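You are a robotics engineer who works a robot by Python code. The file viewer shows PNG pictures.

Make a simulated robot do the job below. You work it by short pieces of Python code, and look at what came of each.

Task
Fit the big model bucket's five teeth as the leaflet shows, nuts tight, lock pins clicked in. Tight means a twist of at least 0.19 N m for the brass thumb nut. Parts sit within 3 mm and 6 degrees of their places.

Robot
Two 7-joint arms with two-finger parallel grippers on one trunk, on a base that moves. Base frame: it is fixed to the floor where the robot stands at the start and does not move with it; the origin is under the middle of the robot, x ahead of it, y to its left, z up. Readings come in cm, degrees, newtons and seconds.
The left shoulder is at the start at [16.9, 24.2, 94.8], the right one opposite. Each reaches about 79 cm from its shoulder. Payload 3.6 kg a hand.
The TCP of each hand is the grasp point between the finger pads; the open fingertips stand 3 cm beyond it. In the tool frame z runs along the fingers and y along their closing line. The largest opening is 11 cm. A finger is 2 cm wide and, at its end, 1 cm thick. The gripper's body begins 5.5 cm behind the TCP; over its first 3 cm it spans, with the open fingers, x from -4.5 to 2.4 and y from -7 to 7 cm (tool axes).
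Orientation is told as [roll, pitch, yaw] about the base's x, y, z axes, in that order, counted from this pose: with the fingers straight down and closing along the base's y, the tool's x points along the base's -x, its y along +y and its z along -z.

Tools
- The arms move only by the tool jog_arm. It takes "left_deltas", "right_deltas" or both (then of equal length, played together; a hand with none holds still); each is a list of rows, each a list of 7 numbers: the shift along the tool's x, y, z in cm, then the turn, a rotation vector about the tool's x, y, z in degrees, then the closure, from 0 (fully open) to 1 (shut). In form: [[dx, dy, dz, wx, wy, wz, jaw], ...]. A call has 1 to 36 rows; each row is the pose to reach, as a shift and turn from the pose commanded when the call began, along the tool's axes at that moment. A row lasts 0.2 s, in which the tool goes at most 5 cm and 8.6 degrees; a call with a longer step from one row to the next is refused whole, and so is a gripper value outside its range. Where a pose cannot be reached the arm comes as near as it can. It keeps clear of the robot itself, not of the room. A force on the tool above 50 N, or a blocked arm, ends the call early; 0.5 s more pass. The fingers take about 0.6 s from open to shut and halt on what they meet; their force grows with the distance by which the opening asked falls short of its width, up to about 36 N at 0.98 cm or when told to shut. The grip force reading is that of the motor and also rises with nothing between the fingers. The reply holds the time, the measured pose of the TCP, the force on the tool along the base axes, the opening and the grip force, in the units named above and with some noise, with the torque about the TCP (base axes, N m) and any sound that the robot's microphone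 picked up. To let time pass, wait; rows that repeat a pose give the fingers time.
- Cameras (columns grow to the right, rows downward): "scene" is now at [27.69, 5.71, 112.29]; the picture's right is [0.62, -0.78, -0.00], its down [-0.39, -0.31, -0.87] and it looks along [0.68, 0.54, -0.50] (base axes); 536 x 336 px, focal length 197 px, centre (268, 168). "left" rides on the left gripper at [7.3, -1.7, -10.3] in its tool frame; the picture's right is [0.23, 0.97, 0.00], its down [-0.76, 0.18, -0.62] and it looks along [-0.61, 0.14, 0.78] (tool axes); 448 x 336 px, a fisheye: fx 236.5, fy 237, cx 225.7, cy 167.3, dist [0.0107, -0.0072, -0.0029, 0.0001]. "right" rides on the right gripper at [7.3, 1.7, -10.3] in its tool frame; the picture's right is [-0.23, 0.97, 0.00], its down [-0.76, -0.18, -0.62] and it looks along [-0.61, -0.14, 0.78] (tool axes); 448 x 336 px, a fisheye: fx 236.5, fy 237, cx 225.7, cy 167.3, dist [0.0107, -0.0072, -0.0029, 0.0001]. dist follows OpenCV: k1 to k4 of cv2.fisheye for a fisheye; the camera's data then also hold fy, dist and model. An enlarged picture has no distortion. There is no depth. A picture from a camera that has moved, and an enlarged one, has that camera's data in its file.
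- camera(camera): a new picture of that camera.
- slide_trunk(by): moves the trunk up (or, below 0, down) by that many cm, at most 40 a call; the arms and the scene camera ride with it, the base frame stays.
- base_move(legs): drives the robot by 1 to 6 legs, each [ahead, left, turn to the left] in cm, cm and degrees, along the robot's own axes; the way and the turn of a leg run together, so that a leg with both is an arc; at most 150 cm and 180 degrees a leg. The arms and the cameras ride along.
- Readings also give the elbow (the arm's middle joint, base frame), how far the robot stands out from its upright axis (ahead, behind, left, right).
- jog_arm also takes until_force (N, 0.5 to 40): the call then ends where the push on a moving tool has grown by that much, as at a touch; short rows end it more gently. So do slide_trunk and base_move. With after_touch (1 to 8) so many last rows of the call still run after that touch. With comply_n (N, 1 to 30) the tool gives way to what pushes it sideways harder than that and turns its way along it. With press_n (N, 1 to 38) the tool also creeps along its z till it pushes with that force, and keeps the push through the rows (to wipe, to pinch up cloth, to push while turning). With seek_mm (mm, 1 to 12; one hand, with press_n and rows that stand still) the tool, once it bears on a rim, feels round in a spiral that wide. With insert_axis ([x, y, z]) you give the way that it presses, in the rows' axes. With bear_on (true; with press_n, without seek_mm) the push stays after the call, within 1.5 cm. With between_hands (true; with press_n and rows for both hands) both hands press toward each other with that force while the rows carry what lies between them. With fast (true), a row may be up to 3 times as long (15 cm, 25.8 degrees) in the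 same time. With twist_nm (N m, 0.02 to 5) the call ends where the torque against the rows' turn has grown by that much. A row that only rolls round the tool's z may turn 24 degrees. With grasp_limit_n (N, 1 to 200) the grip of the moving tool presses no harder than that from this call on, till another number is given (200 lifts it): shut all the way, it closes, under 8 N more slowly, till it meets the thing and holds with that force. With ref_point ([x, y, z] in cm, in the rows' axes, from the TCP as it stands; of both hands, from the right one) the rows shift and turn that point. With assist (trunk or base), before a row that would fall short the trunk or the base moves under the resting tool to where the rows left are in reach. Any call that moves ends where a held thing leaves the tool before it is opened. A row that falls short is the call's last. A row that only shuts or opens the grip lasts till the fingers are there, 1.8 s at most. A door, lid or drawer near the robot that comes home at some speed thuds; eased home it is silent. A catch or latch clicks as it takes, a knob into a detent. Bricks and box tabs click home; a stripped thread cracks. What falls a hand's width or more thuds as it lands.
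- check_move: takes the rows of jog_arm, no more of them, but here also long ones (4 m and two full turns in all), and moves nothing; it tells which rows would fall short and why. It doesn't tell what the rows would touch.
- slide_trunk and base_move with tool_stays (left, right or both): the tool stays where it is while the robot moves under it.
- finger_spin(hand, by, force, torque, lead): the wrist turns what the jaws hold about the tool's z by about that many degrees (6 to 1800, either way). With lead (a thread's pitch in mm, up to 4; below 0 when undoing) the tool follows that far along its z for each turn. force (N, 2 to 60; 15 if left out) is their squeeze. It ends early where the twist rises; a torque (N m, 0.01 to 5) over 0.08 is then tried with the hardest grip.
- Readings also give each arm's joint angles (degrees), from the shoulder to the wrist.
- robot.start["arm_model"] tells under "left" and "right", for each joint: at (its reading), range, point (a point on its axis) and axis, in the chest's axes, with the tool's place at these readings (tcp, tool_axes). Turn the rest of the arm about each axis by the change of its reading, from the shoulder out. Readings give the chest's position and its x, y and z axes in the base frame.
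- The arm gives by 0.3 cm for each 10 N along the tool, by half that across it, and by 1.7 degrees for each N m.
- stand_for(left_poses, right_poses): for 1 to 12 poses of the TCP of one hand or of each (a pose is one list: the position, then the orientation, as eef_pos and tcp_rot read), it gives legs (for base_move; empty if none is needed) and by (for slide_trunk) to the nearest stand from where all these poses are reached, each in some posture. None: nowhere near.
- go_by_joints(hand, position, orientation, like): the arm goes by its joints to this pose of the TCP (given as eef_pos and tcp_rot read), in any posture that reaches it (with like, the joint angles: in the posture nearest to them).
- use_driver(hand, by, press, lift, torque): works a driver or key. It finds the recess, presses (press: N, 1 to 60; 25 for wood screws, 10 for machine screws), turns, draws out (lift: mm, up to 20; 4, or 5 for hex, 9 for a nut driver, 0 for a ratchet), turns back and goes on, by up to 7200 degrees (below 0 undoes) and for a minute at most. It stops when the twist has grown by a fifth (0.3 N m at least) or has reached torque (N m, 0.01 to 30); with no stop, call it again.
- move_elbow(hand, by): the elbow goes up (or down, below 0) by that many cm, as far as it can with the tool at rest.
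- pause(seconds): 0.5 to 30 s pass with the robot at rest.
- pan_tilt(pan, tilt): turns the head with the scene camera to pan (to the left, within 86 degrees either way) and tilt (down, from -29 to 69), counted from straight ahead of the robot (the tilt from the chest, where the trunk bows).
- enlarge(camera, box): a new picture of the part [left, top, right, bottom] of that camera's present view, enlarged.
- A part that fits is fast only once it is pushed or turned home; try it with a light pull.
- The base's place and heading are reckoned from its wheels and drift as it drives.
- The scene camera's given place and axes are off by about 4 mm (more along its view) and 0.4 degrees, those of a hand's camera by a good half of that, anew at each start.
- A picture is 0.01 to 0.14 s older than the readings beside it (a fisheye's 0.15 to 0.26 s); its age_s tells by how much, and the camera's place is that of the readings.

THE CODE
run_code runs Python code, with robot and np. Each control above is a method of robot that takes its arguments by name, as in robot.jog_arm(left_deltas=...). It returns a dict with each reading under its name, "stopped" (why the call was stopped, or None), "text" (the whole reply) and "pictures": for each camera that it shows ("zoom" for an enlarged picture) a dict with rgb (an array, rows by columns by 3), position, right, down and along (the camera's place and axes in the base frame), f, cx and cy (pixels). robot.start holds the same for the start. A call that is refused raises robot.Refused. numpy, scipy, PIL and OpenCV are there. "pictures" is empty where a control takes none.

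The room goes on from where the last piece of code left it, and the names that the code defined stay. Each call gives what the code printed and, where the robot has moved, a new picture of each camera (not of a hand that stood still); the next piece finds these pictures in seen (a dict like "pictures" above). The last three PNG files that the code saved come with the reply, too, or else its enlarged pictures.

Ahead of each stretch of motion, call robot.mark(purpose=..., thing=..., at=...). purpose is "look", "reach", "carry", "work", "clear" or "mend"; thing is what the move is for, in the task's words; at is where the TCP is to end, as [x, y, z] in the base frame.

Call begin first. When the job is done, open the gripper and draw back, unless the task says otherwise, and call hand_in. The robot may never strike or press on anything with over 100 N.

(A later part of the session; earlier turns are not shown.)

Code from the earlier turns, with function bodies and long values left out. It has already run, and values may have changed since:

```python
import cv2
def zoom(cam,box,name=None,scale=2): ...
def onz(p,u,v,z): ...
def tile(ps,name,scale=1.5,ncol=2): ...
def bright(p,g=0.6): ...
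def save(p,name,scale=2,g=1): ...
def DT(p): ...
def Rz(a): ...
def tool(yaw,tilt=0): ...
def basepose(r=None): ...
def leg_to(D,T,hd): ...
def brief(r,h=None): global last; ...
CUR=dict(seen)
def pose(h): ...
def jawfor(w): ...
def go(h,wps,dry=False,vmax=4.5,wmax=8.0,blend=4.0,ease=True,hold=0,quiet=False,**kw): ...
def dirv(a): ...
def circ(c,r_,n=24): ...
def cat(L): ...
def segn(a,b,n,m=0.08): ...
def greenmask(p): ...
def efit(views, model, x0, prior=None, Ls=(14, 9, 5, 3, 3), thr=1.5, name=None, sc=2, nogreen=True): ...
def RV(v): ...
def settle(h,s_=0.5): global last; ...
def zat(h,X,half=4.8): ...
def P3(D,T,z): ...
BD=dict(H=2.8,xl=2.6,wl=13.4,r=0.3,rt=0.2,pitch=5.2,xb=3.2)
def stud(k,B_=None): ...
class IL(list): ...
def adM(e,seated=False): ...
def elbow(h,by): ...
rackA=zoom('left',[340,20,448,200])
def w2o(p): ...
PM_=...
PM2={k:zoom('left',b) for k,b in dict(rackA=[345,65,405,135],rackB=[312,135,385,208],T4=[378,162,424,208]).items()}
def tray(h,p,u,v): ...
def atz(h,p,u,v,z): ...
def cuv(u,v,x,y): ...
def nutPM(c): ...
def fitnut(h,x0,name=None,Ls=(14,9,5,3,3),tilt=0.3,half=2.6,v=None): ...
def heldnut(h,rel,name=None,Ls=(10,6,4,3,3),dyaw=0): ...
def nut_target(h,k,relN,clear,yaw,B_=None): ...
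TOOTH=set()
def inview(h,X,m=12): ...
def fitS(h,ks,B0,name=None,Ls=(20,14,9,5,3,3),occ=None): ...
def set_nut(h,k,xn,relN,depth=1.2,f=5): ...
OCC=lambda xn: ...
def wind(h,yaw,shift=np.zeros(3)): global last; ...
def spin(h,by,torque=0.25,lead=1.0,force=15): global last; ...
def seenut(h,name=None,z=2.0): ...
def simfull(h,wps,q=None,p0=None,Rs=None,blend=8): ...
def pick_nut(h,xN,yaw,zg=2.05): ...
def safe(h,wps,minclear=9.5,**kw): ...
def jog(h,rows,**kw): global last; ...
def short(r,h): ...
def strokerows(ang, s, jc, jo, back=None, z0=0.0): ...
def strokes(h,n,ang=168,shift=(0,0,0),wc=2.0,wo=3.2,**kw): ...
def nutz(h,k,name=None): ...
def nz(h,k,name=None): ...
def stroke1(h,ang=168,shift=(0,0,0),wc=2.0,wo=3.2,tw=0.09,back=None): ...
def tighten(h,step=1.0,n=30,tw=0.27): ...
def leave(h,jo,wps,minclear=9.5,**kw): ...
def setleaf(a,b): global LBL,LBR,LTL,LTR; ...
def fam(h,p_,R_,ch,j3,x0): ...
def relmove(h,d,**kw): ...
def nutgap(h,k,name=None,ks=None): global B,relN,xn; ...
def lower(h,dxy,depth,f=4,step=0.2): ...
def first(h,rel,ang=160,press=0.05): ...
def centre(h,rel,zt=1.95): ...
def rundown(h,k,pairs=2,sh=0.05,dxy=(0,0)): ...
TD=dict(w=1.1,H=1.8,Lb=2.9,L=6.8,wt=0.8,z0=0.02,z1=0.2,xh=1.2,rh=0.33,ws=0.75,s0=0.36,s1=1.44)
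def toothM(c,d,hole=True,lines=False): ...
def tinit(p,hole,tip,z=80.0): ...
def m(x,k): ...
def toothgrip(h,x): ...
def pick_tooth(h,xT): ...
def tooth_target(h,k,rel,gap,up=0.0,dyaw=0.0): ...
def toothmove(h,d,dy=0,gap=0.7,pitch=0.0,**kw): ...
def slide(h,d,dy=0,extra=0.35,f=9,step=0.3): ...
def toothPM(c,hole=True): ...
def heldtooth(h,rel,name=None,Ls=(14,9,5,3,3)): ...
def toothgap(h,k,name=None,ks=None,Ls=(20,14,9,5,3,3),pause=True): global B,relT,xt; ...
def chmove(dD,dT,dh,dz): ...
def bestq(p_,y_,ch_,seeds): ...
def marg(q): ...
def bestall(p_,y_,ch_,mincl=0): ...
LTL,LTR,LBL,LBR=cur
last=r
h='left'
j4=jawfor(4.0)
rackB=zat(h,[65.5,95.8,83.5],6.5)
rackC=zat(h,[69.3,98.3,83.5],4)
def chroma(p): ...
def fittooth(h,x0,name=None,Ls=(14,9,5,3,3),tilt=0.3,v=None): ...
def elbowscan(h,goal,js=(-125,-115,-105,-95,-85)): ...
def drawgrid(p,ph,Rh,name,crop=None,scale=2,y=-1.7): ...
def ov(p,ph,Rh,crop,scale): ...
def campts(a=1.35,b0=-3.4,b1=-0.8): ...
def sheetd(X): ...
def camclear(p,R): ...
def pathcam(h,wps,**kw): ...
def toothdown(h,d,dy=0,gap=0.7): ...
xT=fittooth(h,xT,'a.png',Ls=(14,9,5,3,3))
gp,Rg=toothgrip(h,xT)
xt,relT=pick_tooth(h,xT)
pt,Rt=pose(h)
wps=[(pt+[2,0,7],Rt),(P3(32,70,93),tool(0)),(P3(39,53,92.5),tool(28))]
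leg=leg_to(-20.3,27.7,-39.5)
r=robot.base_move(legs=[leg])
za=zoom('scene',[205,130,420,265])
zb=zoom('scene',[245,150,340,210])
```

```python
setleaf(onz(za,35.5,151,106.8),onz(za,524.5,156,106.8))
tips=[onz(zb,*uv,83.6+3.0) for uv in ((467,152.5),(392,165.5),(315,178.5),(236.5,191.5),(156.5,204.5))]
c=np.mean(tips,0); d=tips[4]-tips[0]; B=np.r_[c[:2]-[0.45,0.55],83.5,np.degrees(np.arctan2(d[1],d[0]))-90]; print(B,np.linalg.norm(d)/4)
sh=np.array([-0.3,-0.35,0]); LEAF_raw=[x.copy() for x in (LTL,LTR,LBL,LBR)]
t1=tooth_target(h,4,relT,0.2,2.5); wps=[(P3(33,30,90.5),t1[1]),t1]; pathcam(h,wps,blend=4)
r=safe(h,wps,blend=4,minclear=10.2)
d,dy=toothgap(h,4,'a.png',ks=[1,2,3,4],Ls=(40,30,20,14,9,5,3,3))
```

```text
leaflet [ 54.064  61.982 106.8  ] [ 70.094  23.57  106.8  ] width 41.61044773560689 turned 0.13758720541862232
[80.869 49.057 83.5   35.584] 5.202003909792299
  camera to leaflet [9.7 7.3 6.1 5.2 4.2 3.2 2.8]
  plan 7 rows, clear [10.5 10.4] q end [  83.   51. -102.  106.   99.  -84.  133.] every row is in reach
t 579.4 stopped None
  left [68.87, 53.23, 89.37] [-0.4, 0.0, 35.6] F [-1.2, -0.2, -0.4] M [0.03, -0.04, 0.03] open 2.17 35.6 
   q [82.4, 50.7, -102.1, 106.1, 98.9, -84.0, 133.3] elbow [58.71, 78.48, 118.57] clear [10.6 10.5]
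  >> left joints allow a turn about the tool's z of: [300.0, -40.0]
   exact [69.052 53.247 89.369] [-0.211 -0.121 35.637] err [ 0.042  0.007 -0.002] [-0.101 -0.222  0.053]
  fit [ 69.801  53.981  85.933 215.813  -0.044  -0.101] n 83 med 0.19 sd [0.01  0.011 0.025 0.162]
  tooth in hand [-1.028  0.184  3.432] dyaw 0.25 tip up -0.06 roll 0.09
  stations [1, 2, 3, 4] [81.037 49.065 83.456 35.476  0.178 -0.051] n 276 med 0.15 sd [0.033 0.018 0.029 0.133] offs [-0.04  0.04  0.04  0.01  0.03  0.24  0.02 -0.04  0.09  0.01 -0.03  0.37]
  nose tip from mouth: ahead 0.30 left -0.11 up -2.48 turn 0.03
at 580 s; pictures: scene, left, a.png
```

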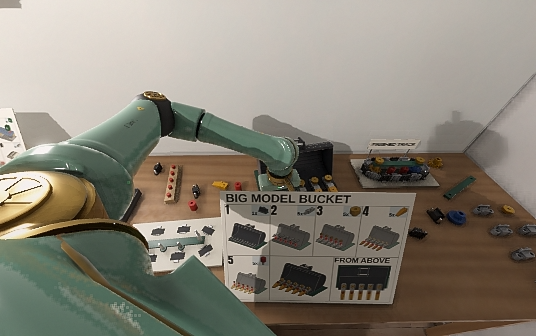

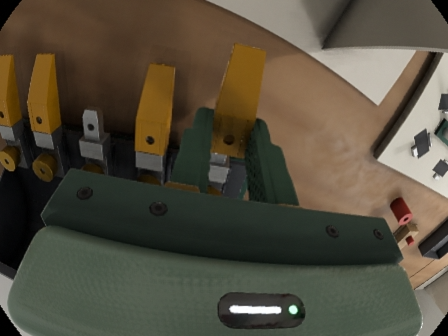

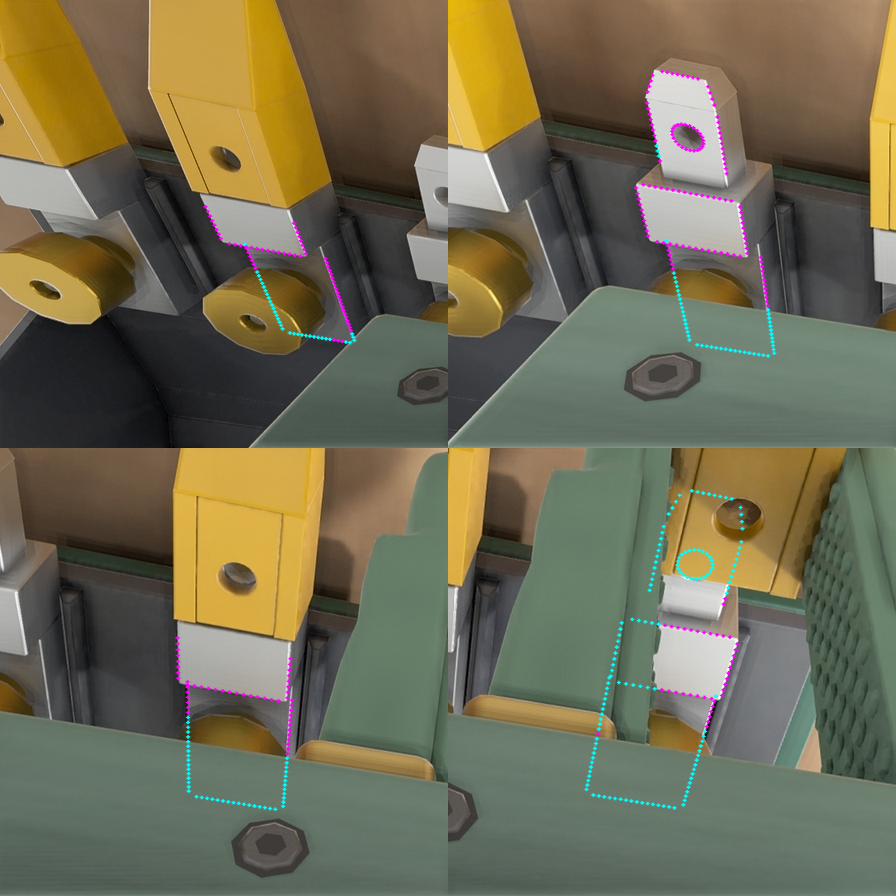

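```python
r=toothdown(h,d,dy,gap=0.7)
d,dy=toothgap(h,4,'a.png',ks=[1,2,3,4])
```

```text
t 581.0 stopped None
  left [68.68, 53.01, 86.77] [-0.4, 0.0, 35.6] F [-0.2, -0.7, -0.2] M [0.0, 0.0, 0.02] open 2.17 36.1 
   q [79.1, 49.2, -102.4, 103.8, 95.4, -81.1, 132.4] elbow [58.23, 77.82, 117.08] clear [10.2 10.2]
  >> left joints allow a turn about the tool's z of: [300.0, -40.0]
   exact [68.634 52.914 86.842] [-0.351 -0.016 35.505] err [-0.16  -0.003 -0.046] [-0.131  0.    -0.085]
  fit [ 69.387  53.669  83.424 215.6    -0.163  -0.178] n 88 med 0.20 sd [0.01  0.011 0.021 0.161]
  tooth in hand [-1.027  0.175  3.416] dyaw 0.09 tip up -0.05 roll 0.24
  stations [1, 2, 3, 4] [80.866 48.932 83.465 35.408 -0.027 -0.089] n 201 med 0.19 sd [0.036 0.019 0.028 0.151] offs [-0.02  0.03  0.07  0.01  0.01  0.11 -0.   -0.02 -0.02  0.01 -0.02  0.19]
  nose tip from mouth: ahead 0.61 left -0.07 up 0.04 turn -0.01
at 582 s; pictures: scene, left, a.png
```

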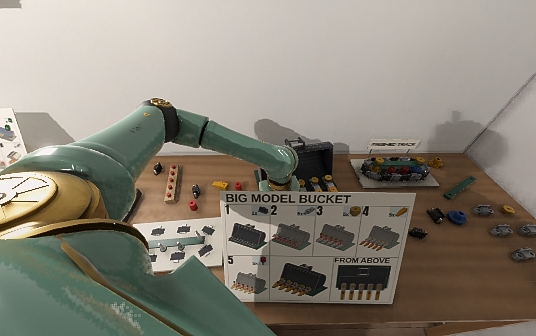

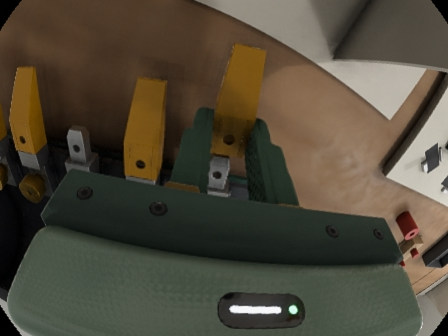

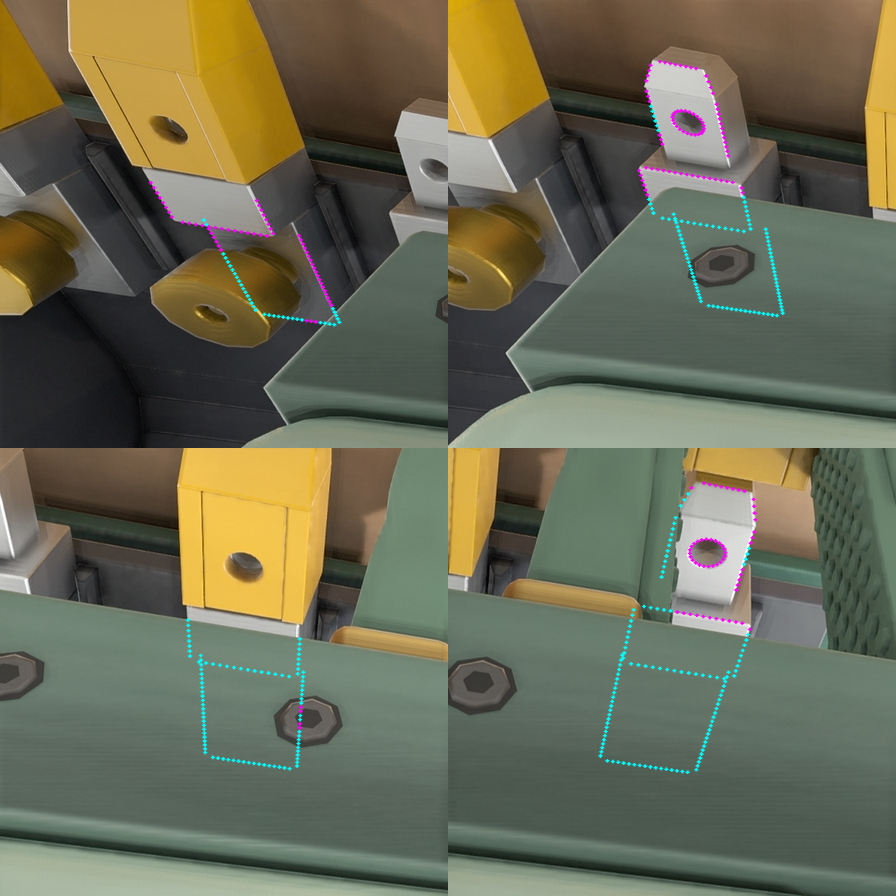

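```python
robot.mark(purpose='work',thing='yellow tooth',at=list(tooth_target(h,4,relT,-2.56)[0].round(1)))
r=slide(h,d*[1,0.8,1]+[0,0,0.03],dy*0.6)
settle(h); print(Rz(-B[3])@np.array(last[h+'_mean force']))
v=zat(h,stud(4)-4.0*dirv(B[3])+[0,0,1.8],2.6); save(v,'a.png',g=0.7,scale=1.5)
```

```text
t 584.3 stop None [71.38, 54.83, 86.89] [-0.3, 0.3, 35.5] F [-6.3, -2.8, 0.9] M [-0.03, 0.06, -0.02] open 2.17 36.3 clear [13.2 13.3]
  moved [ 3.224 -0.108  0.13 ] of 3.1703978325835793 F(bucket axes) [-6.757  1.368  0.9  ]
[-6.265  0.11   0.68 ]
at 585 s; pictures: scene, left, a.png
```

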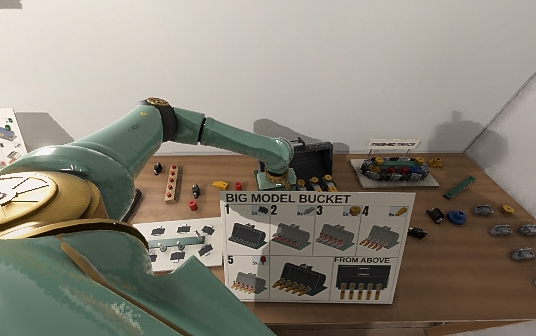

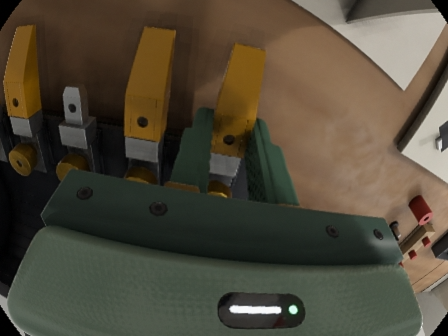

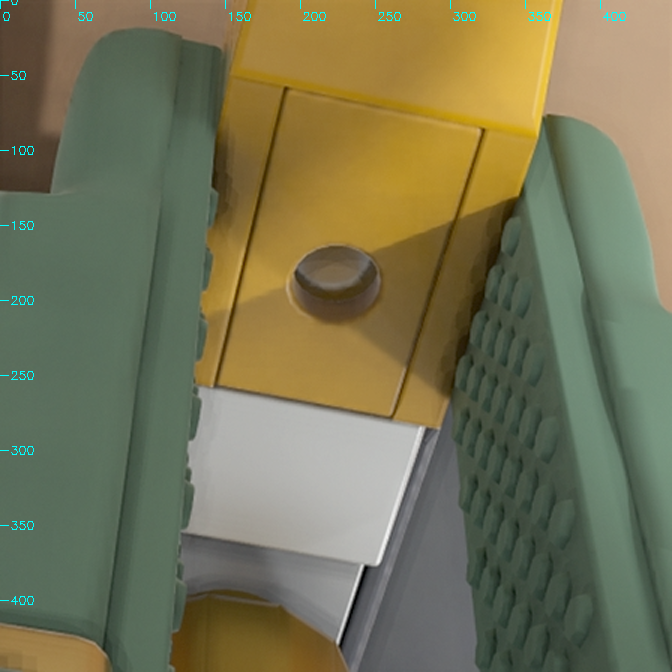

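```python
TOOTH.add(4); pt,Rt=pose(h)
xT=np.array([72.4,75.6,80.0,89.6]); gp,Rg=toothgrip(h,xT); hv=gp+[0,0,3.8]
robot.mark(purpose='reach',thing='yellow tooth',at=list(gp.round(1)))
wps=[(pt+[0.5,0.4,4.0],Rt,j4),(P3(36,31,91.5),tool(-15),j4),(hv+[0,0,2.5],Rg,j4),(hv,Rg,j4)]
pathcam(h,wps,blend=3)
r=leave(h,jawfor(3.5),wps,blend=3,minclear=11)
settle(h); xT=fittooth(h,xT,'a.png',Ls=(30,20,12,8,5,3,3))
```

```text
camera to leaflet [ 5.5  5.1  5.1  5.4  5.9  6.2  6.8  7.7  9.2 11.2 13.5 15.5 17.6 19.8 21.7 23.4 25.  26.9 27.3]
  plan 20 rows, clear [13.7 13.6] q end [ 72.  75. -94.  91. 103. -74. -37.] every row is in reach
t 590.0 stopped None
  left [72.57, 77.38, 87.22] [0.0, 0.3, -90.5] F [-0.9, -0.4, 0.0] M [0.02, 0.01, -0.01] open 4.04 0.1 
   q [72.9, 75.1, -94.6, 90.5, 104.0, -74.8, -37.8] elbow [49.23, 88.44, 119.63] clear [22.8 23.9]
  >> left joints allow a turn about the tool's z of: [130.0, -210.0]
   exact [72.457 77.089 87.397] [  0.122   0.286 -90.437] err [0.219 0.438 0.267] [ 0.286 -0.124 -0.037]
  fit [72.33  75.518 80.006 89.985  0.155 -0.122] n 130 med 0.40 sd [0.006 0.008 0.023 0.094]
at 590 s; pictures: scene, left, a.png
```

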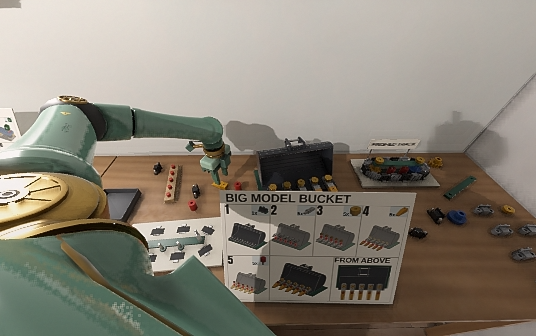

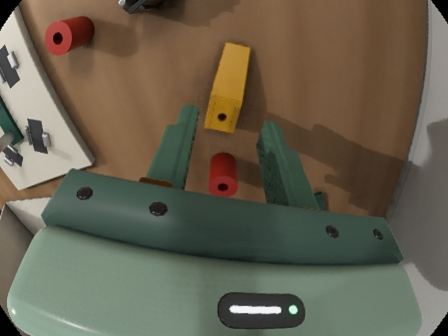

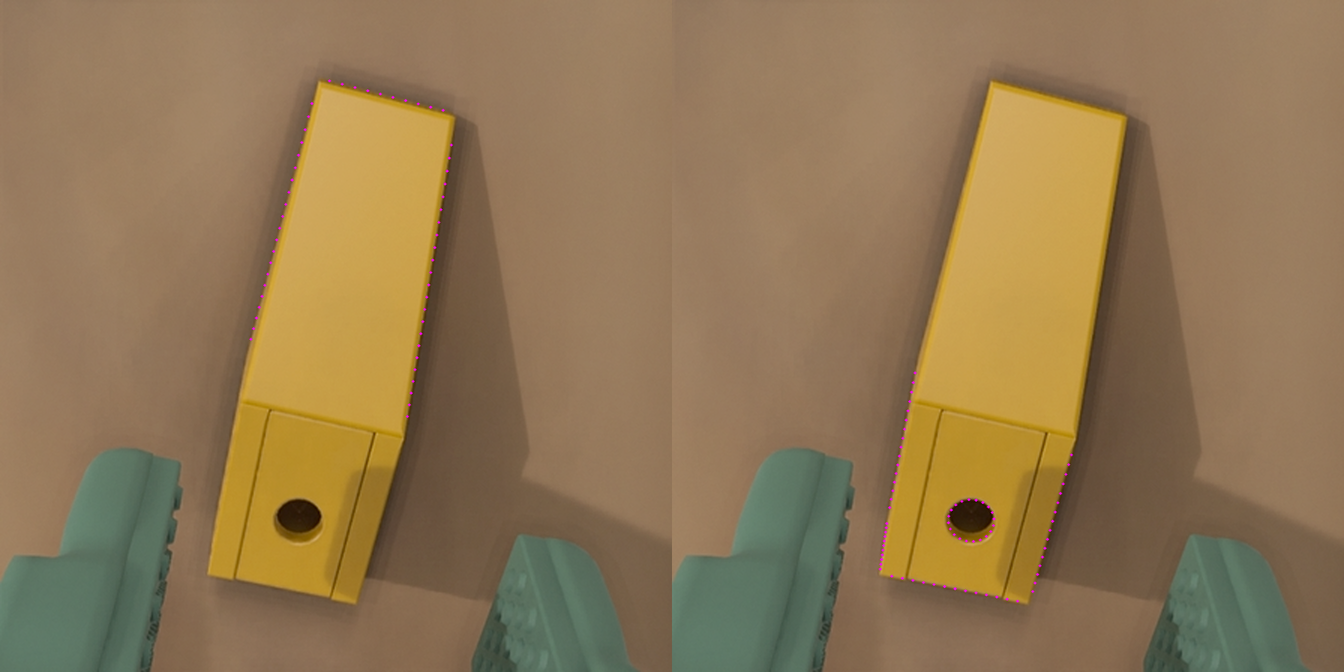

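```python
xt,relT=pick_tooth(h,xT)
pt,Rt=pose(h); t1=tooth_target(h,2,relT,0.1,2.9)
wps=[(pt+[0,0,5.5],tool(-85)),(P3(35.5,31,91.5),tool(15)),(P3(32.3,21,90.6),t1[1]),t1]; pathcam(h,wps,blend=3.5); go(h,wps,dry=True,blend=3.5)
```

```text
t 591.6 stopped None
  left [72.22, 76.55, 83.23] [0.0, 0.3, -90.5] F [-0.2, -0.5, 0.1] M [0.01, 0.0, 0.01] open 4.04 0.1 
   q [68.2, 71.4, -95.4, 86.8, 100.3, -68.2, -38.8] elbow [50.3, 86.93, 117.89] clear [22.  23.7]
  >> left joints allow a turn about the tool's z of: [130.0, -210.0]
   exact [72.203 76.377 83.084] [  0.072   0.299 -90.235] err [ 0.043 -0.191 -0.252] [ 0.299 -0.073 -0.219]
  fit [72.429 75.567 79.675 90.128  0.213 -0.12 ] n 130 med 0.61 sd [0.007 0.007 0.019 0.102]
  before grip [-1.076  0.055  3.405] dyaw 0.3624458936247379
t 592.4 stopped None
  left [72.22, 76.54, 83.33] [-0.1, 0.2, -89.9] F [0.4, 0.9, -0.8] M [-0.01, 0.05, -0.01] open 2.2 35.7 
   q [68.2, 71.4, -95.4, 86.9, 100.4, -68.3, -38.3] elbow [50.3, 86.93, 117.89] clear [22.  23.6]
  >> left joints allow a turn about the tool's z of: [130.0, -210.0]
   exact [72.17  76.393 83.295] [ -0.046   0.268 -89.853]
  fit [72.327 75.578 80.    89.741  0.209  0.431] n 90 med 0.58 sd [0.014 0.008 0.023 0.165]
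  tooth in hand [-0.831  0.157  3.29 ] dyaw -0.41 tip up 0.21 roll 0.43
  camera to leaflet [27.2 25.  23.6 22.2 20.5 18.7 16.8 15.  13.  11.1  9.4  8.2  7.5  7.2  6.7  5.7  5.2  5.   4.9  4.9  4.9]
  plan: rows 21 min clear [13.1 13. ] min margin 37 q end [ 83.  32. -99.  83. 106. -87. 128.]
   every row is in reach
at 592 s; pictures: scene, left, b.png, c.png
```

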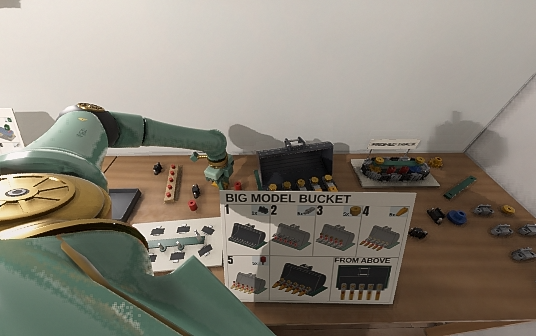

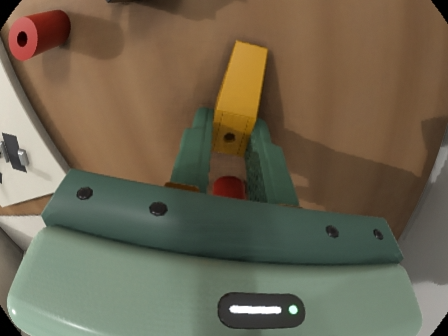

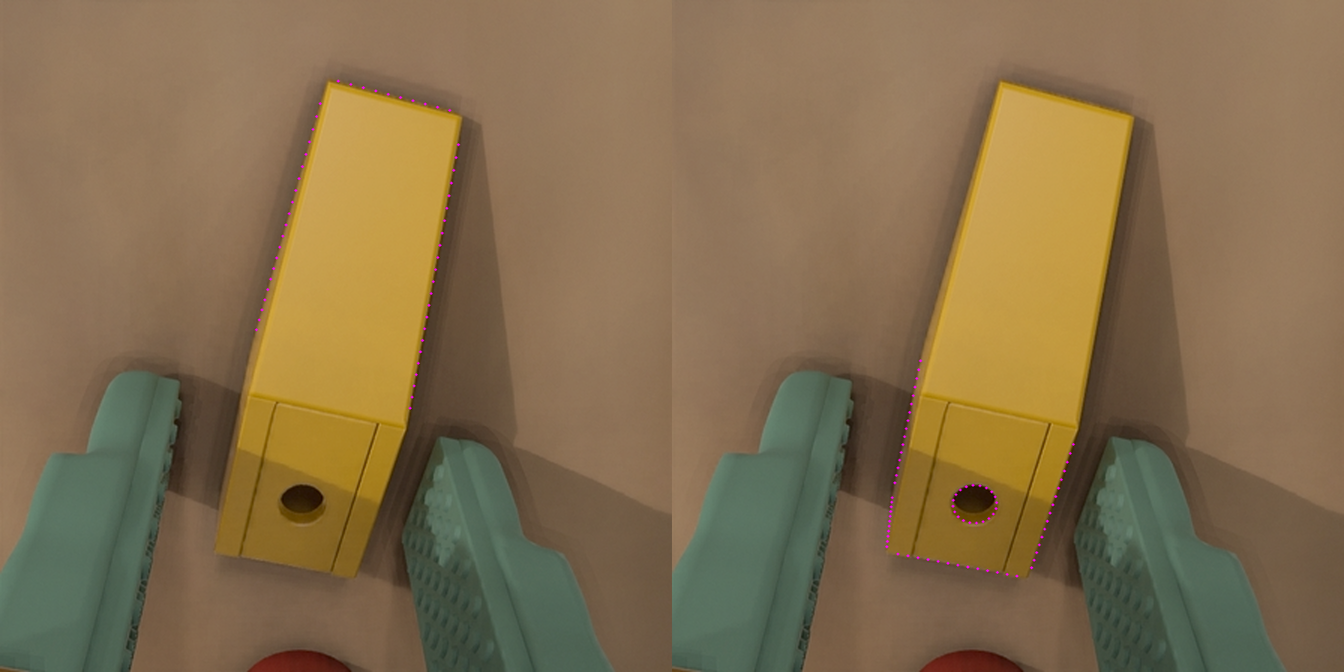

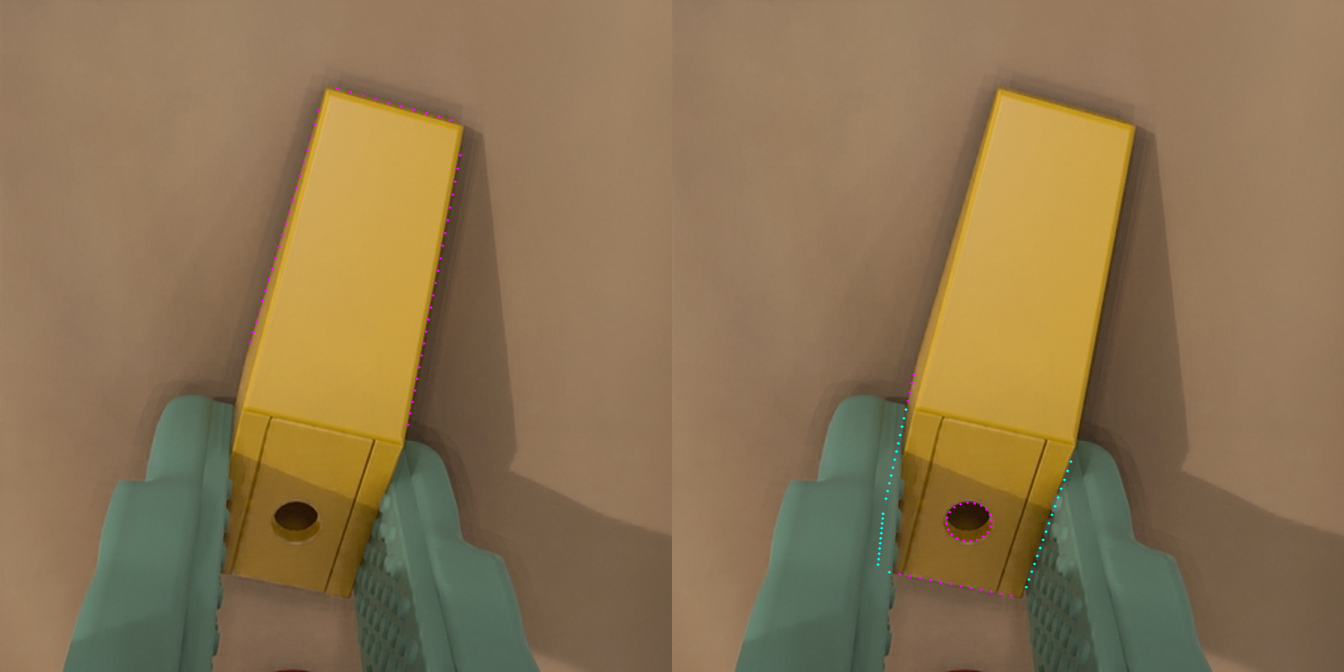

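```python
robot.mark(purpose='carry',thing='yellow tooth',at=list(tooth_target(h,2,relT,-2.56)[0].round(1)))
r=safe(h,wps,blend=3.5,minclear=11)
d,dy=toothgap(h,2,'a.png',ks=[0,1,2,3],Ls=(30,20,14,9,5,3,3))
```

```text
plan 21 rows, clear [13.1 13. ] q end [ 83.  32. -99.  83. 106. -87. 128.] every row is in reach
t 597.1 stopped None
  left [75.13, 44.97, 89.42] [-0.2, 0.2, 35.0] F [0.3, -0.5, -0.1] M [-0.01, 0.01, 0.0] open 2.2 36.2 
   q [82.1, 32.8, -98.0, 83.6, 105.5, -87.0, 127.9] elbow [62.0, 69.6, 117.12] clear [13.  12.9]
  >> left joints allow a turn about the tool's z of: [300.0, -60.0]
   exact [74.968 44.805 89.427] [-0.3    0.352 34.957] err [-0.332  0.022 -0.229] [-0.448  0.115 -0.451]
  fit [ 75.599  45.373  86.036 214.401  -0.15   -0.24 ] n 88 med 0.64 sd [0.011 0.014 0.025 0.178]
  tooth in hand [-0.878  0.169  3.333] dyaw -0.49 tip up -0.11 roll 0.26
  stations [0, 1, 2, 3] [80.645 48.924 83.438 35.396 -0.008  0.042] n 139 med 0.10 sd [0.048 0.025 0.055 0.166] offs [-0.   -0.03  0.02 -0.03  0.03  0.08  0.04 -0.    0.29  0.    0.    0.  ]
  nose tip from mouth: ahead 0.20 left -0.06 up -2.60 turn 1.29
at 598 s; pictures: scene, left, a.png
```

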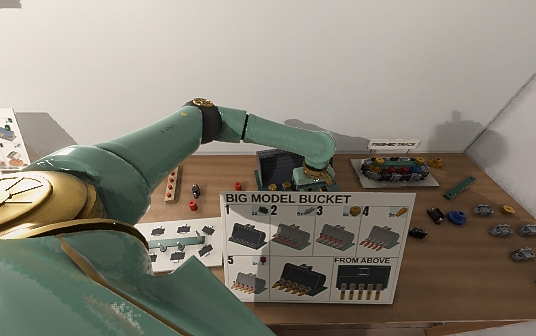

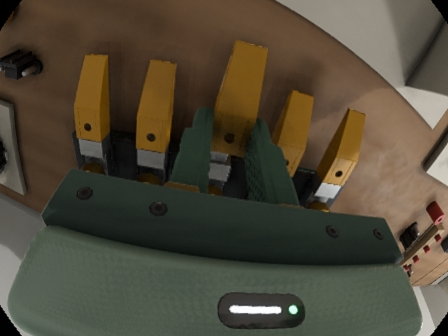

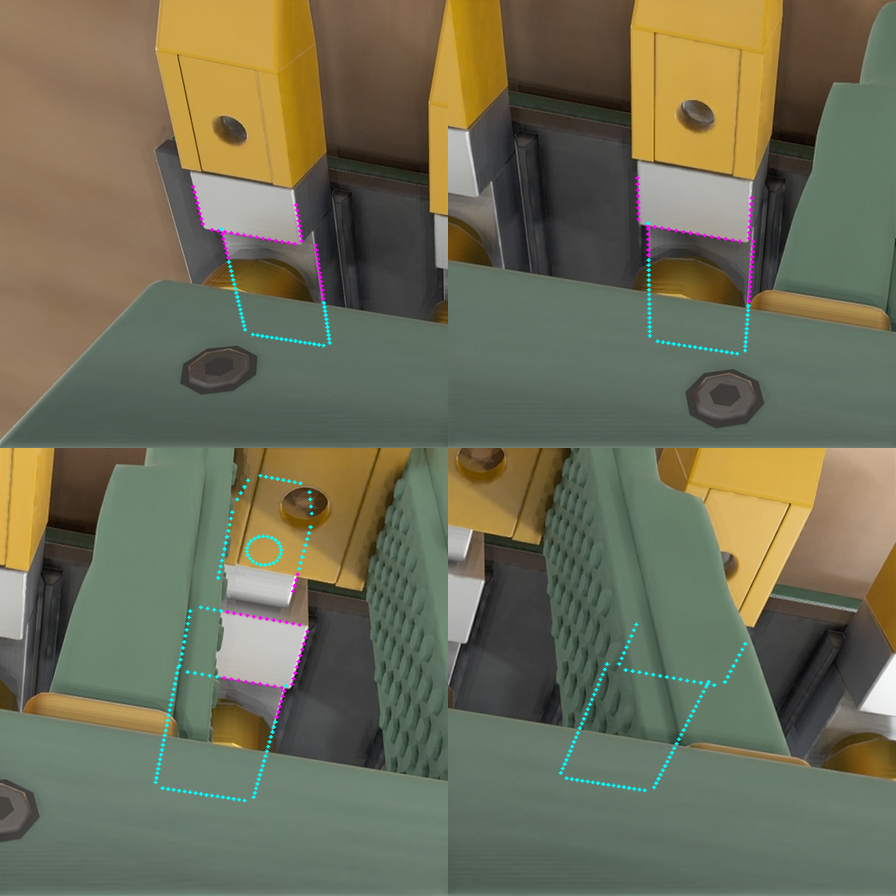

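```python
def seated(h,k,name=None,Ls=(12,8,5,3,3)):
    x=fittooth(h,np.r_[stud(k)-3.45*dirv(B[3]),B[3]+180],name,Ls=Ls,tilt=1.0); o=Rz(-B[3])@(x[:3]-stud(k)); Ro=RV([x[4],x[5],0])@Rz(x[3])
    print('   tooth',k,'mouth from stud',o,'yaw %.2f'%((x[3]-B[3])%360-180),'tip up %.2f'%np.degrees(Ro[2,0])); return x,o
o0=[seated(h,k)[1] for k in (0,1,4)]
r=toothdown(h,d,dy*0.85,gap=0.7)
d,dy=toothgap(h,2,'a.png',ks=[0,1,2,4])
o1=[seated(h,k)[1] for k in (0,1,4)]; print(np.array(o1)-np.array(o0))
```

```text
fit [ 84.005  38.342  83.473 215.732   1.666  -2.209] n 169 med 0.46 sd [0.018 0.013 0.027 0.271]
   tooth 0 mouth from stud [-3.389 -0.092  0.035] yaw 0.34 tip up -2.77
  fit [ 80.784  42.629  83.594 215.015   0.226   0.003] n 155 med 0.47 sd [0.015 0.011 0.022 0.132]
   tooth 1 mouth from stud [-3.533  0.028  0.156] yaw -0.38 tip up -0.13
  fit [ 71.898  55.441  83.494 214.879   0.767  -3.162] n 169 med 0.67 sd [0.014 0.02  0.025 0.362]
   tooth 4 mouth from stud [-3.355 -0.1    0.056] yaw -0.52 tip up -3.03
t 598.8 stopped None
  left [74.88, 44.62, 86.99] [-0.2, 0.3, 36.1] F [-0.8, -0.3, -2.0] M [-0.01, -0.03, 0.0] open 2.2 35.8 
   q [79.4, 31.2, -98.4, 81.1, 102.7, -84.3, 127.9] elbow [61.69, 68.85, 115.82] clear [12.  12.5]
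  >> left joints allow a turn about the tool's z of: [300.0, -40.0]
   exact [74.876 44.456 87.083] [-0.203  0.242 36.174] err [0.255 0.049 0.306] [ 0.149 -0.038  0.19 ]
  fit [ 75.481  45.095  83.771 215.743  -0.075  -0.213] n 89 med 0.40 sd [0.011 0.014 0.022 0.178]
  tooth in hand [-0.872  0.175  3.329] dyaw -0.44 tip up -0.13 roll 0.19
  stations [0, 1, 2, 4] [80.534 48.665 83.583 34.144 -0.052 -0.068] n 70 med 0.69 sd [0.036 0.028 0.029 0.289] offs [ 0.   -0.02  0.11  0.    0.03 -0.29 -0.   -0.01  0.17  0.   -0.    0.01]
  nose tip from mouth: ahead 0.18 left 0.09 up -0.19 turn -1.42
  fit [ 84.539  38.071  82.755 214.668   1.133   0.968] n 120 med 0.39 sd [0.029 0.019 0.042 0.334]
   tooth 0 mouth from stud [-2.632 -0.536 -0.828] yaw 0.52 tip up 0.15
  fit [ 80.79   42.491  83.537 214.947   0.75   -0.874] n 119 med 0.30 sd [0.016 0.014 0.039 0.168]
   tooth 1 mouth from stud [-3.253 -0.014 -0.047] yaw 0.80 tip up -1.15
  fit [ 72.089  55.476  83.702 214.289   1.125  -3.964] n 167 med 0.43 sd [0.012 0.021 0.019 0.365]
   tooth 4 mouth from stud [-3.167 -0.103  0.119] yaw 0.15 tip up -3.91
[[ 0.758 -0.443 -0.863]
 [ 0.279 -0.041 -0.203]
 [ 0.188 -0.003  0.063]]
at 599 s; pictures: scene, left, a.png
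```

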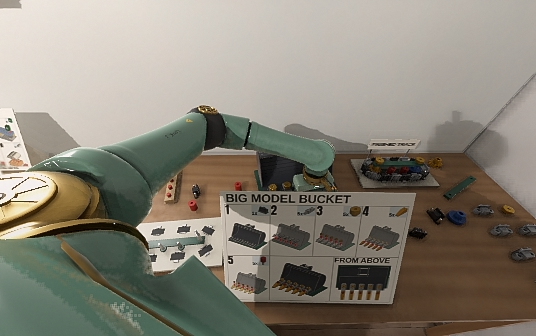

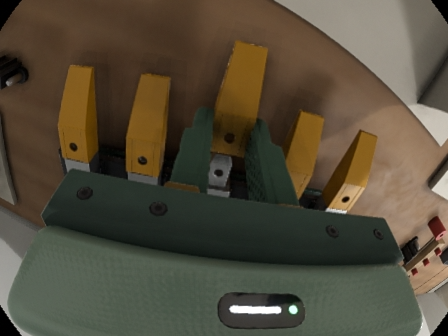

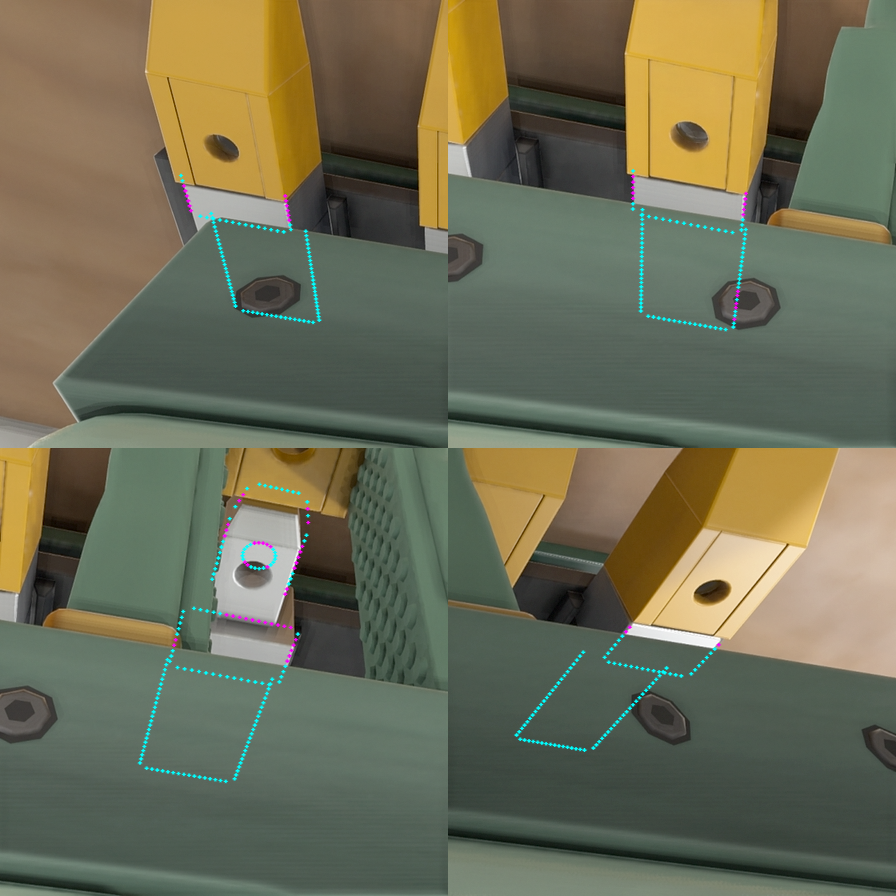

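```python
PIN=set()
def toothtop(c):
    w,H,Lb=TD['w']+0.005,TD['H'],TD['Lb']; L=[circ([TD['xh'],0,H],TD['rh'],24),segn([0,-w,H],[0,w,H],12)]
    for s_ in (1,-1):
        if s_*c[1]<w-0.3 or s_*c[1]>w+1.5: L.append(segn([0,s_*w,H],[Lb,s_*w,H],12))
    return cat(L)
def fitH(h,ks,B0,name=None,Ls=(12,8,5,3,3),occ=None,half=2.6):
    ks=[k for k in ks if inview(h,stud(k,B0)+[0,0,1.8]-4.6*dirv(B0[3]))]
    ps=[zat(h,stud(k,B0)+[0,0,1.6]-4.0*dirv(B0[3]),half) for k in ks]; n=len(ks); R180=Rz(180)
    Xa,Ta,_=adM(np.zeros(5),True)
    def m(x,j):
        k=ks[j]; R=RV([x[4],x[5],0])@Rz(x[3]); d=x[6+6*j:12+6*j]; s_=np.array([0,(k-2)*BD['pitch'],0])+[d[0],d[1],0]
        mm=(Xa[:,0]>1.75)&((Xa[:,0]<3.3) if k in TOOTH else True); X=Xa[mm]; T=Ta[mm]; Bx=[(s_+[-3.4,-1.1,0],s_+[-1.8,1.1,1.8])]
        if k in TOOTH:
            c=R180@(Rz(-B0[3])@(ps[j]['position']-B0[:3])-[0,(k-2)*BD['pitch'],0]); Xt,Tt=toothtop(c)
            if k in PIN: Xt,Tt=Xt[24:],Tt[24:]; Bx.append((s_+[-5.25,-.65,1.8],s_+[-3.95,.65,3.2]))
            Rt_=RV([0,1.5,0])@Rz(d[5]); X=np.vstack([X,(Xt-[1.15,0,1.8])@Rt_.T+[4.6+d[2],d[3],1.77+d[4]]]); T=np.vstack([T,Tt])
        X=X@R180.T+s_; T=T@R180.T
        if occ is not None: Bx+=[(Rz(-B0[3])@(occ[0]-B0[:3])-occ[1],Rz(-B0[3])@(occ[0]-B0[:3])+occ[1])]
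        return X,T,Bx,R,x[:3]
    sg=np.r_[.2,.2,np.tile([.02,.02,.03,.03,.015,.5],n)]
    x,info=efit([(p,p) for p in ps],m,np.r_[B0,np.zeros(len(sg))],prior=lambda x:np.r_[(x[3]-B0[3])/0.3,x[4:]/sg],Ls=Ls,name=name,sc=1,thr=2)
    print('  stations',ks,x[:6],'n',info['n'],'med %.2f'%info['med'],'sd',info['sd'][:4]); R=RV([x[4],x[5],0])@Rz(x[3])
    fitH.nose={k:x[:3]+R@np.array([-4.6+x[6+6*j],(k-2)*BD['pitch']+x[7+6*j],1.4]) for j,k in enumerate(ks)}
    fitH.hole={k:x[:3]+R@np.array([-4.6+x[6+6*j]-x[8+6*j],(k-2)*BD['pitch']+x[7+6*j]-x[9+6*j],1.77+x[10+6*j]]) for j,k in enumerate(ks)}
    fitH.offs={k:x[6+6*j:12+6*j].round(2) for j,k in enumerate(ks)}; return x[:4]
hp=onz(CUR[h],218.3,173,83.55+1.4); B=np.r_[(hp+4.6*dirv(35.45))[:2],83.55,35.45]; print(B)
occ=(xt[:3]+1.33*dirv(xt[3])+[0,0,0.9],np.array([1.4,1.2,0.95]))
B=fitH(h,[0,1,2,4],B,'a.png',occ=occ); print(fitH.offs)
d=Rz(-B[3])@(fitH.nose[2]-1.41*dirv(B[3])-[0,0,1.4]-xt[:3]); dy=(B[3]+0.25-xt[3])%360-180; print(d,dy)
```

```text
[80.916 48.991 83.55  35.45 ]
  stations [0, 1, 2, 4] [80.837 48.955 83.656 35.23   0.07  -0.221] n 251 med 0.55 sd [0.018 0.015 0.015 0.102]
{0: array([-0.01,  0.01,  0.03,  0.07,  0.02, -0.13]), 1: array([-0.02,  0.04,  0.04,  0.03,  0.  ,  0.18]), 2: array([ 0.02, -0.03,  0.  ,  0.  ,  0.  ,  0.  ]), 4: array([ 0.01, -0.02, -0.02,  0.01,  0.  ,  0.87])}
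[ 0.606  0.038 -0.132] -0.2625145578119259
at 599 s; pictures: a.png
```

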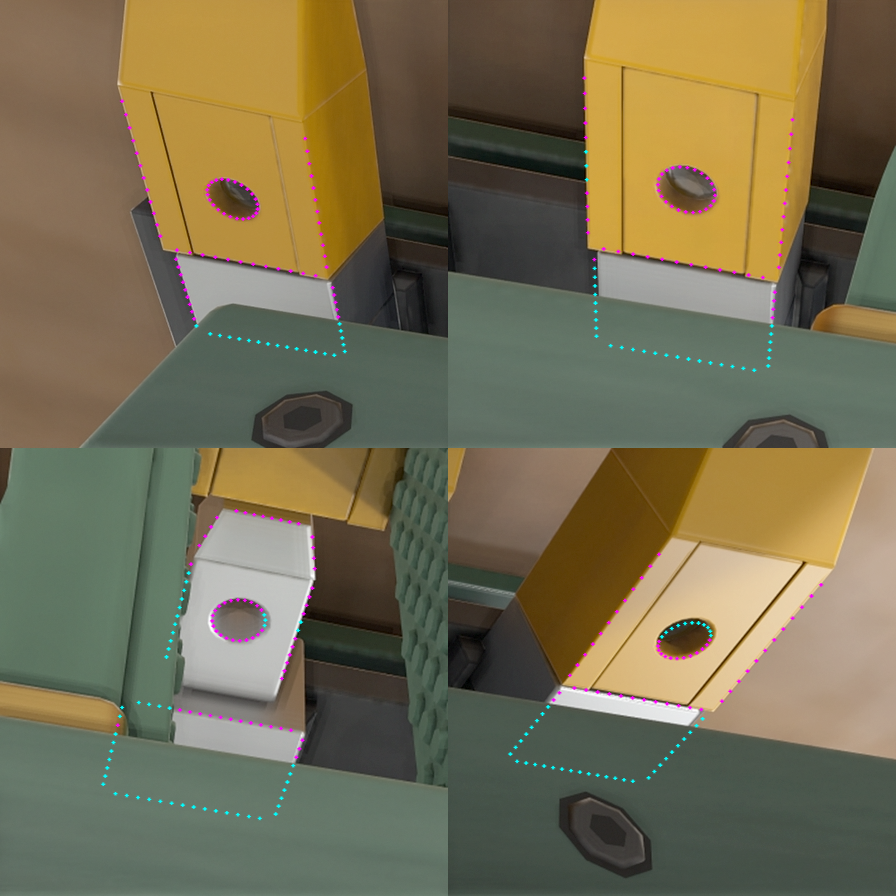

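```python
robot.mark(purpose='work',thing='yellow tooth',at=list(tooth_target(h,2,relT,-2.56)[0].round(1)))
B[3]=35.4
r=slide(h,np.array([d[0],0.02,-0.14]),0.0)
settle(h); print(Rz(-B[3])@np.array(last[h+'_mean force']))
v=zat(h,stud(2)-4.0*dirv(B[3])+[0,0,1.8],2.6); save(v,'a.png',g=0.7,scale=1.5)
tile([bright(x_,0.8) for x_ in (rackB,rackC,PM_['rackA'],PM2['rackA'],PM2['rackB'],rackA)],'b.png',scale=1.0,ncol=3)
```

```text
t 602.0 stop None [77.5, 46.64, 86.89] [-0.2, 0.5, 36.0] F [-6.3, -3.2, -1.4] M [-0.01, 0.05, 0.0] open 2.2 35.7 clear [12.  15.7]
  moved [ 3.3    0.121 -0.12 ] of 3.166372232711147 F(bucket axes) [-6.989  1.041 -1.4  ]
[-6.946  0.532 -1.04 ]
at 602 s; pictures: scene, left, a.png, b.png
```

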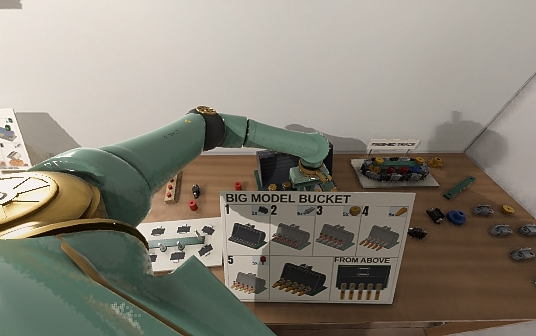

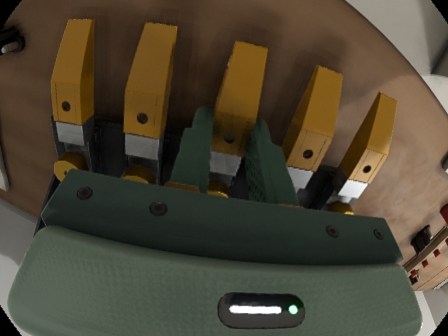

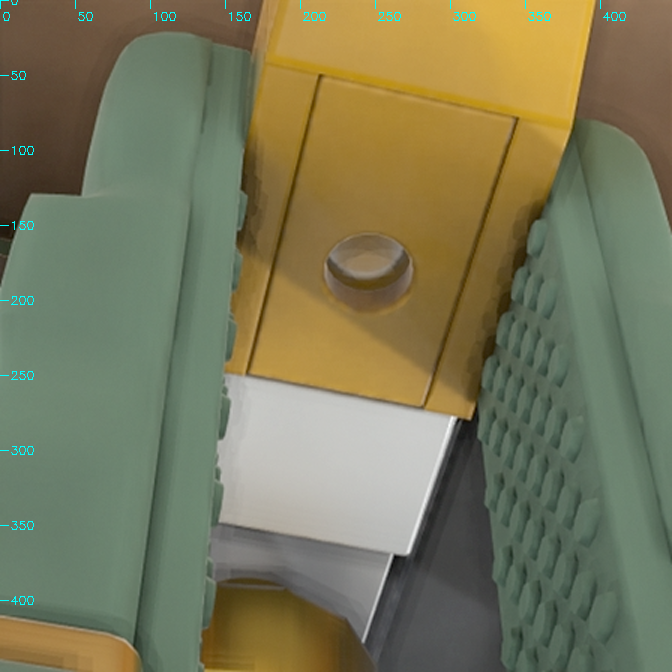

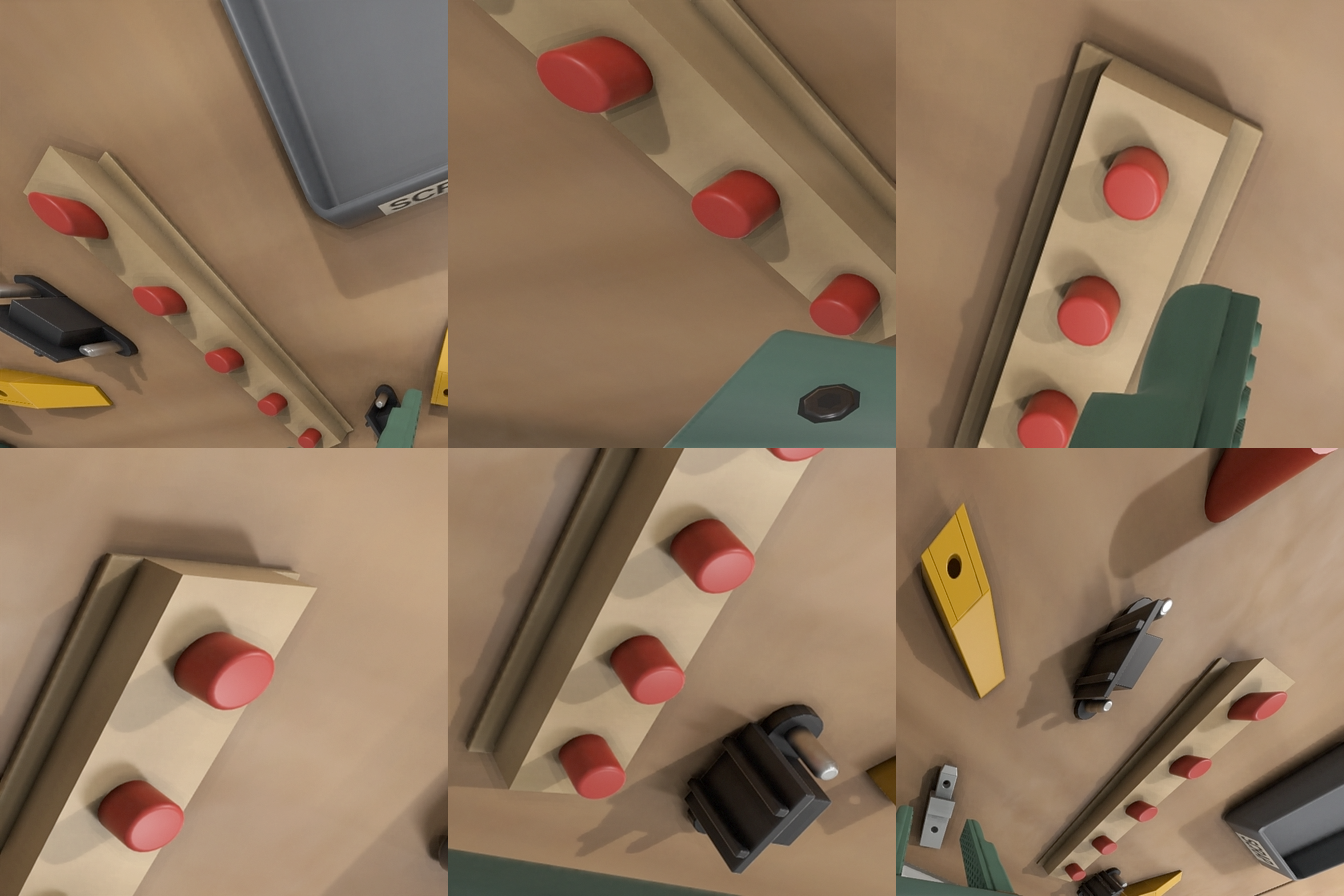

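```python
TOOTH.add(2)
def redim(p):
    greenmask(p); q=dict(p); a=cv2.GaussianBlur(p['rgb'].astype(np.float32),(0,0),0.8); c=np.clip((a[...,0]-a[...,1])/(a[...,0]+a[...,1]+10),0,0.36)
    q['_b']=np.repeat((c*250)[...,None],3,2).astype(float); return q,c
def ringsil(c,z,rr,f,sgn,n=28,keep=None):
    t=np.arange(n)*2*np.pi/n; e=np.c_[np.cos(t),np.sin(t),0*t]; T=np.c_[-np.sin(t),np.cos(t),0*t]; P=e*rr+[0,0,z]
    u=c-P; u/=np.linalg.norm(u,axis=1)[:,None]; N=np.cross(T,u); N/=np.linalg.norm(N,axis=1)[:,None]; N*=np.sign((N*e).sum(1))[:,None]
    ch_=c[:2]/np.linalg.norm(c[:2]); m=(e[:,:2]@ch_)*sgn<-0.1 if keep is None else keep
    return (P+f*N)[m],T[m]
def cylsil(c,r_,z0,z1,n=6):
    a=np.arctan2(c[1],c[0]); b=np.arccos(min(1,r_/np.linalg.norm(c[:2]))); return [segn([r_*np.cos(a+s_*b),r_*np.sin(a+s_*b),z0],[r_*np.cos(a+s_*b),r_*np.sin(a+s_*b),z1],n) for s_ in (1,-1)]
def headM(c,r_,hh,f):
    return cat([ringsil(c,-f,r_-f,f,1),ringsil(c,-hh+f,r_-f,f,-1)]+cylsil(c,r_,-hh+f,-f))
from scipy import ndimage
def redblobs(p,minA=400):
    q,c=redim(p); lab,n=ndimage.label(c>0.3); out=[]
    for i in range(1,n+1):
        m=lab==i; ys,xs=np.nonzero(m)
        if m.sum()>minA and xs.min()>1 and ys.min()>1 and xs.max()<m.shape[1]-2 and ys.max()<m.shape[0]-2: out.append((xs.mean(),ys.mean(),m.sum()))
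    return out
PV=[PM2['rackA'],PM2['rackB'],PM_['rackA'],rackC]; items=[]; X0=[]
for i,p in enumerate(PV):
    P_=[onz(p,u,v,83.8) for u,v,a in redblobs(p)]; P_.sort(key=lambda x:x[0]); print(np.round(P_,2).tolist())
    X0.append(np.r_[P_[0][:2],84.5,36.0]); items+=[(i,j) for j in range(len(P_))]
Q=[redim(p)[0] for p in PV]
def m(x,k):
    i,j=items[k]; p=x[3+4*i:7+4*i]; t=p[:3]+3.6*j*dirv(p[3]); c=PV[i]['position']-(X0[i][:3]+3.6*j*dirv(36)); return (*headM(c,*x[:3]),[],np.eye(3),t)
ims=IL(); xx,info=efit([(Q[i],Q[i]) for i,j in items],m,np.r_[0.65,1.3,0.12,np.concatenate(X0)],prior=lambda x:np.r_[(x[2]-0.12)/0.05],Ls=(12,8,5,3,3),name=ims,sc=1)
print(xx[:3],xx[3:].reshape(-1,4),info['med'],info['sd'][:3]); tile([ims[0],ims[3],ims[5],ims[-2]],'a.png',scale=1,ncol=4)
```

```text
[[59.42, 90.61, 83.8], [62.27, 92.62, 83.8]]
[[65.12, 94.76, 83.8], [67.95, 96.89, 83.8], [70.79, 98.97, 83.8]]
[[58.72, 91.43, 83.8], [61.6, 93.52, 83.8]]
[[65.03, 97.24, 83.8], [67.8, 99.24, 83.8], [70.56, 101.25, 83.8]]
[0.665 1.401 0.091] [[59.308 91.127 83.925 36.137]
 [65.123 95.328 83.971 36.142]
 [58.806 91.484 84.197 35.92 ]
 [65.408 96.543 83.705 35.801]] 0.15356852883241173 [0.002 0.038 0.03 ]
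at 602 s; pictures: a.png
```

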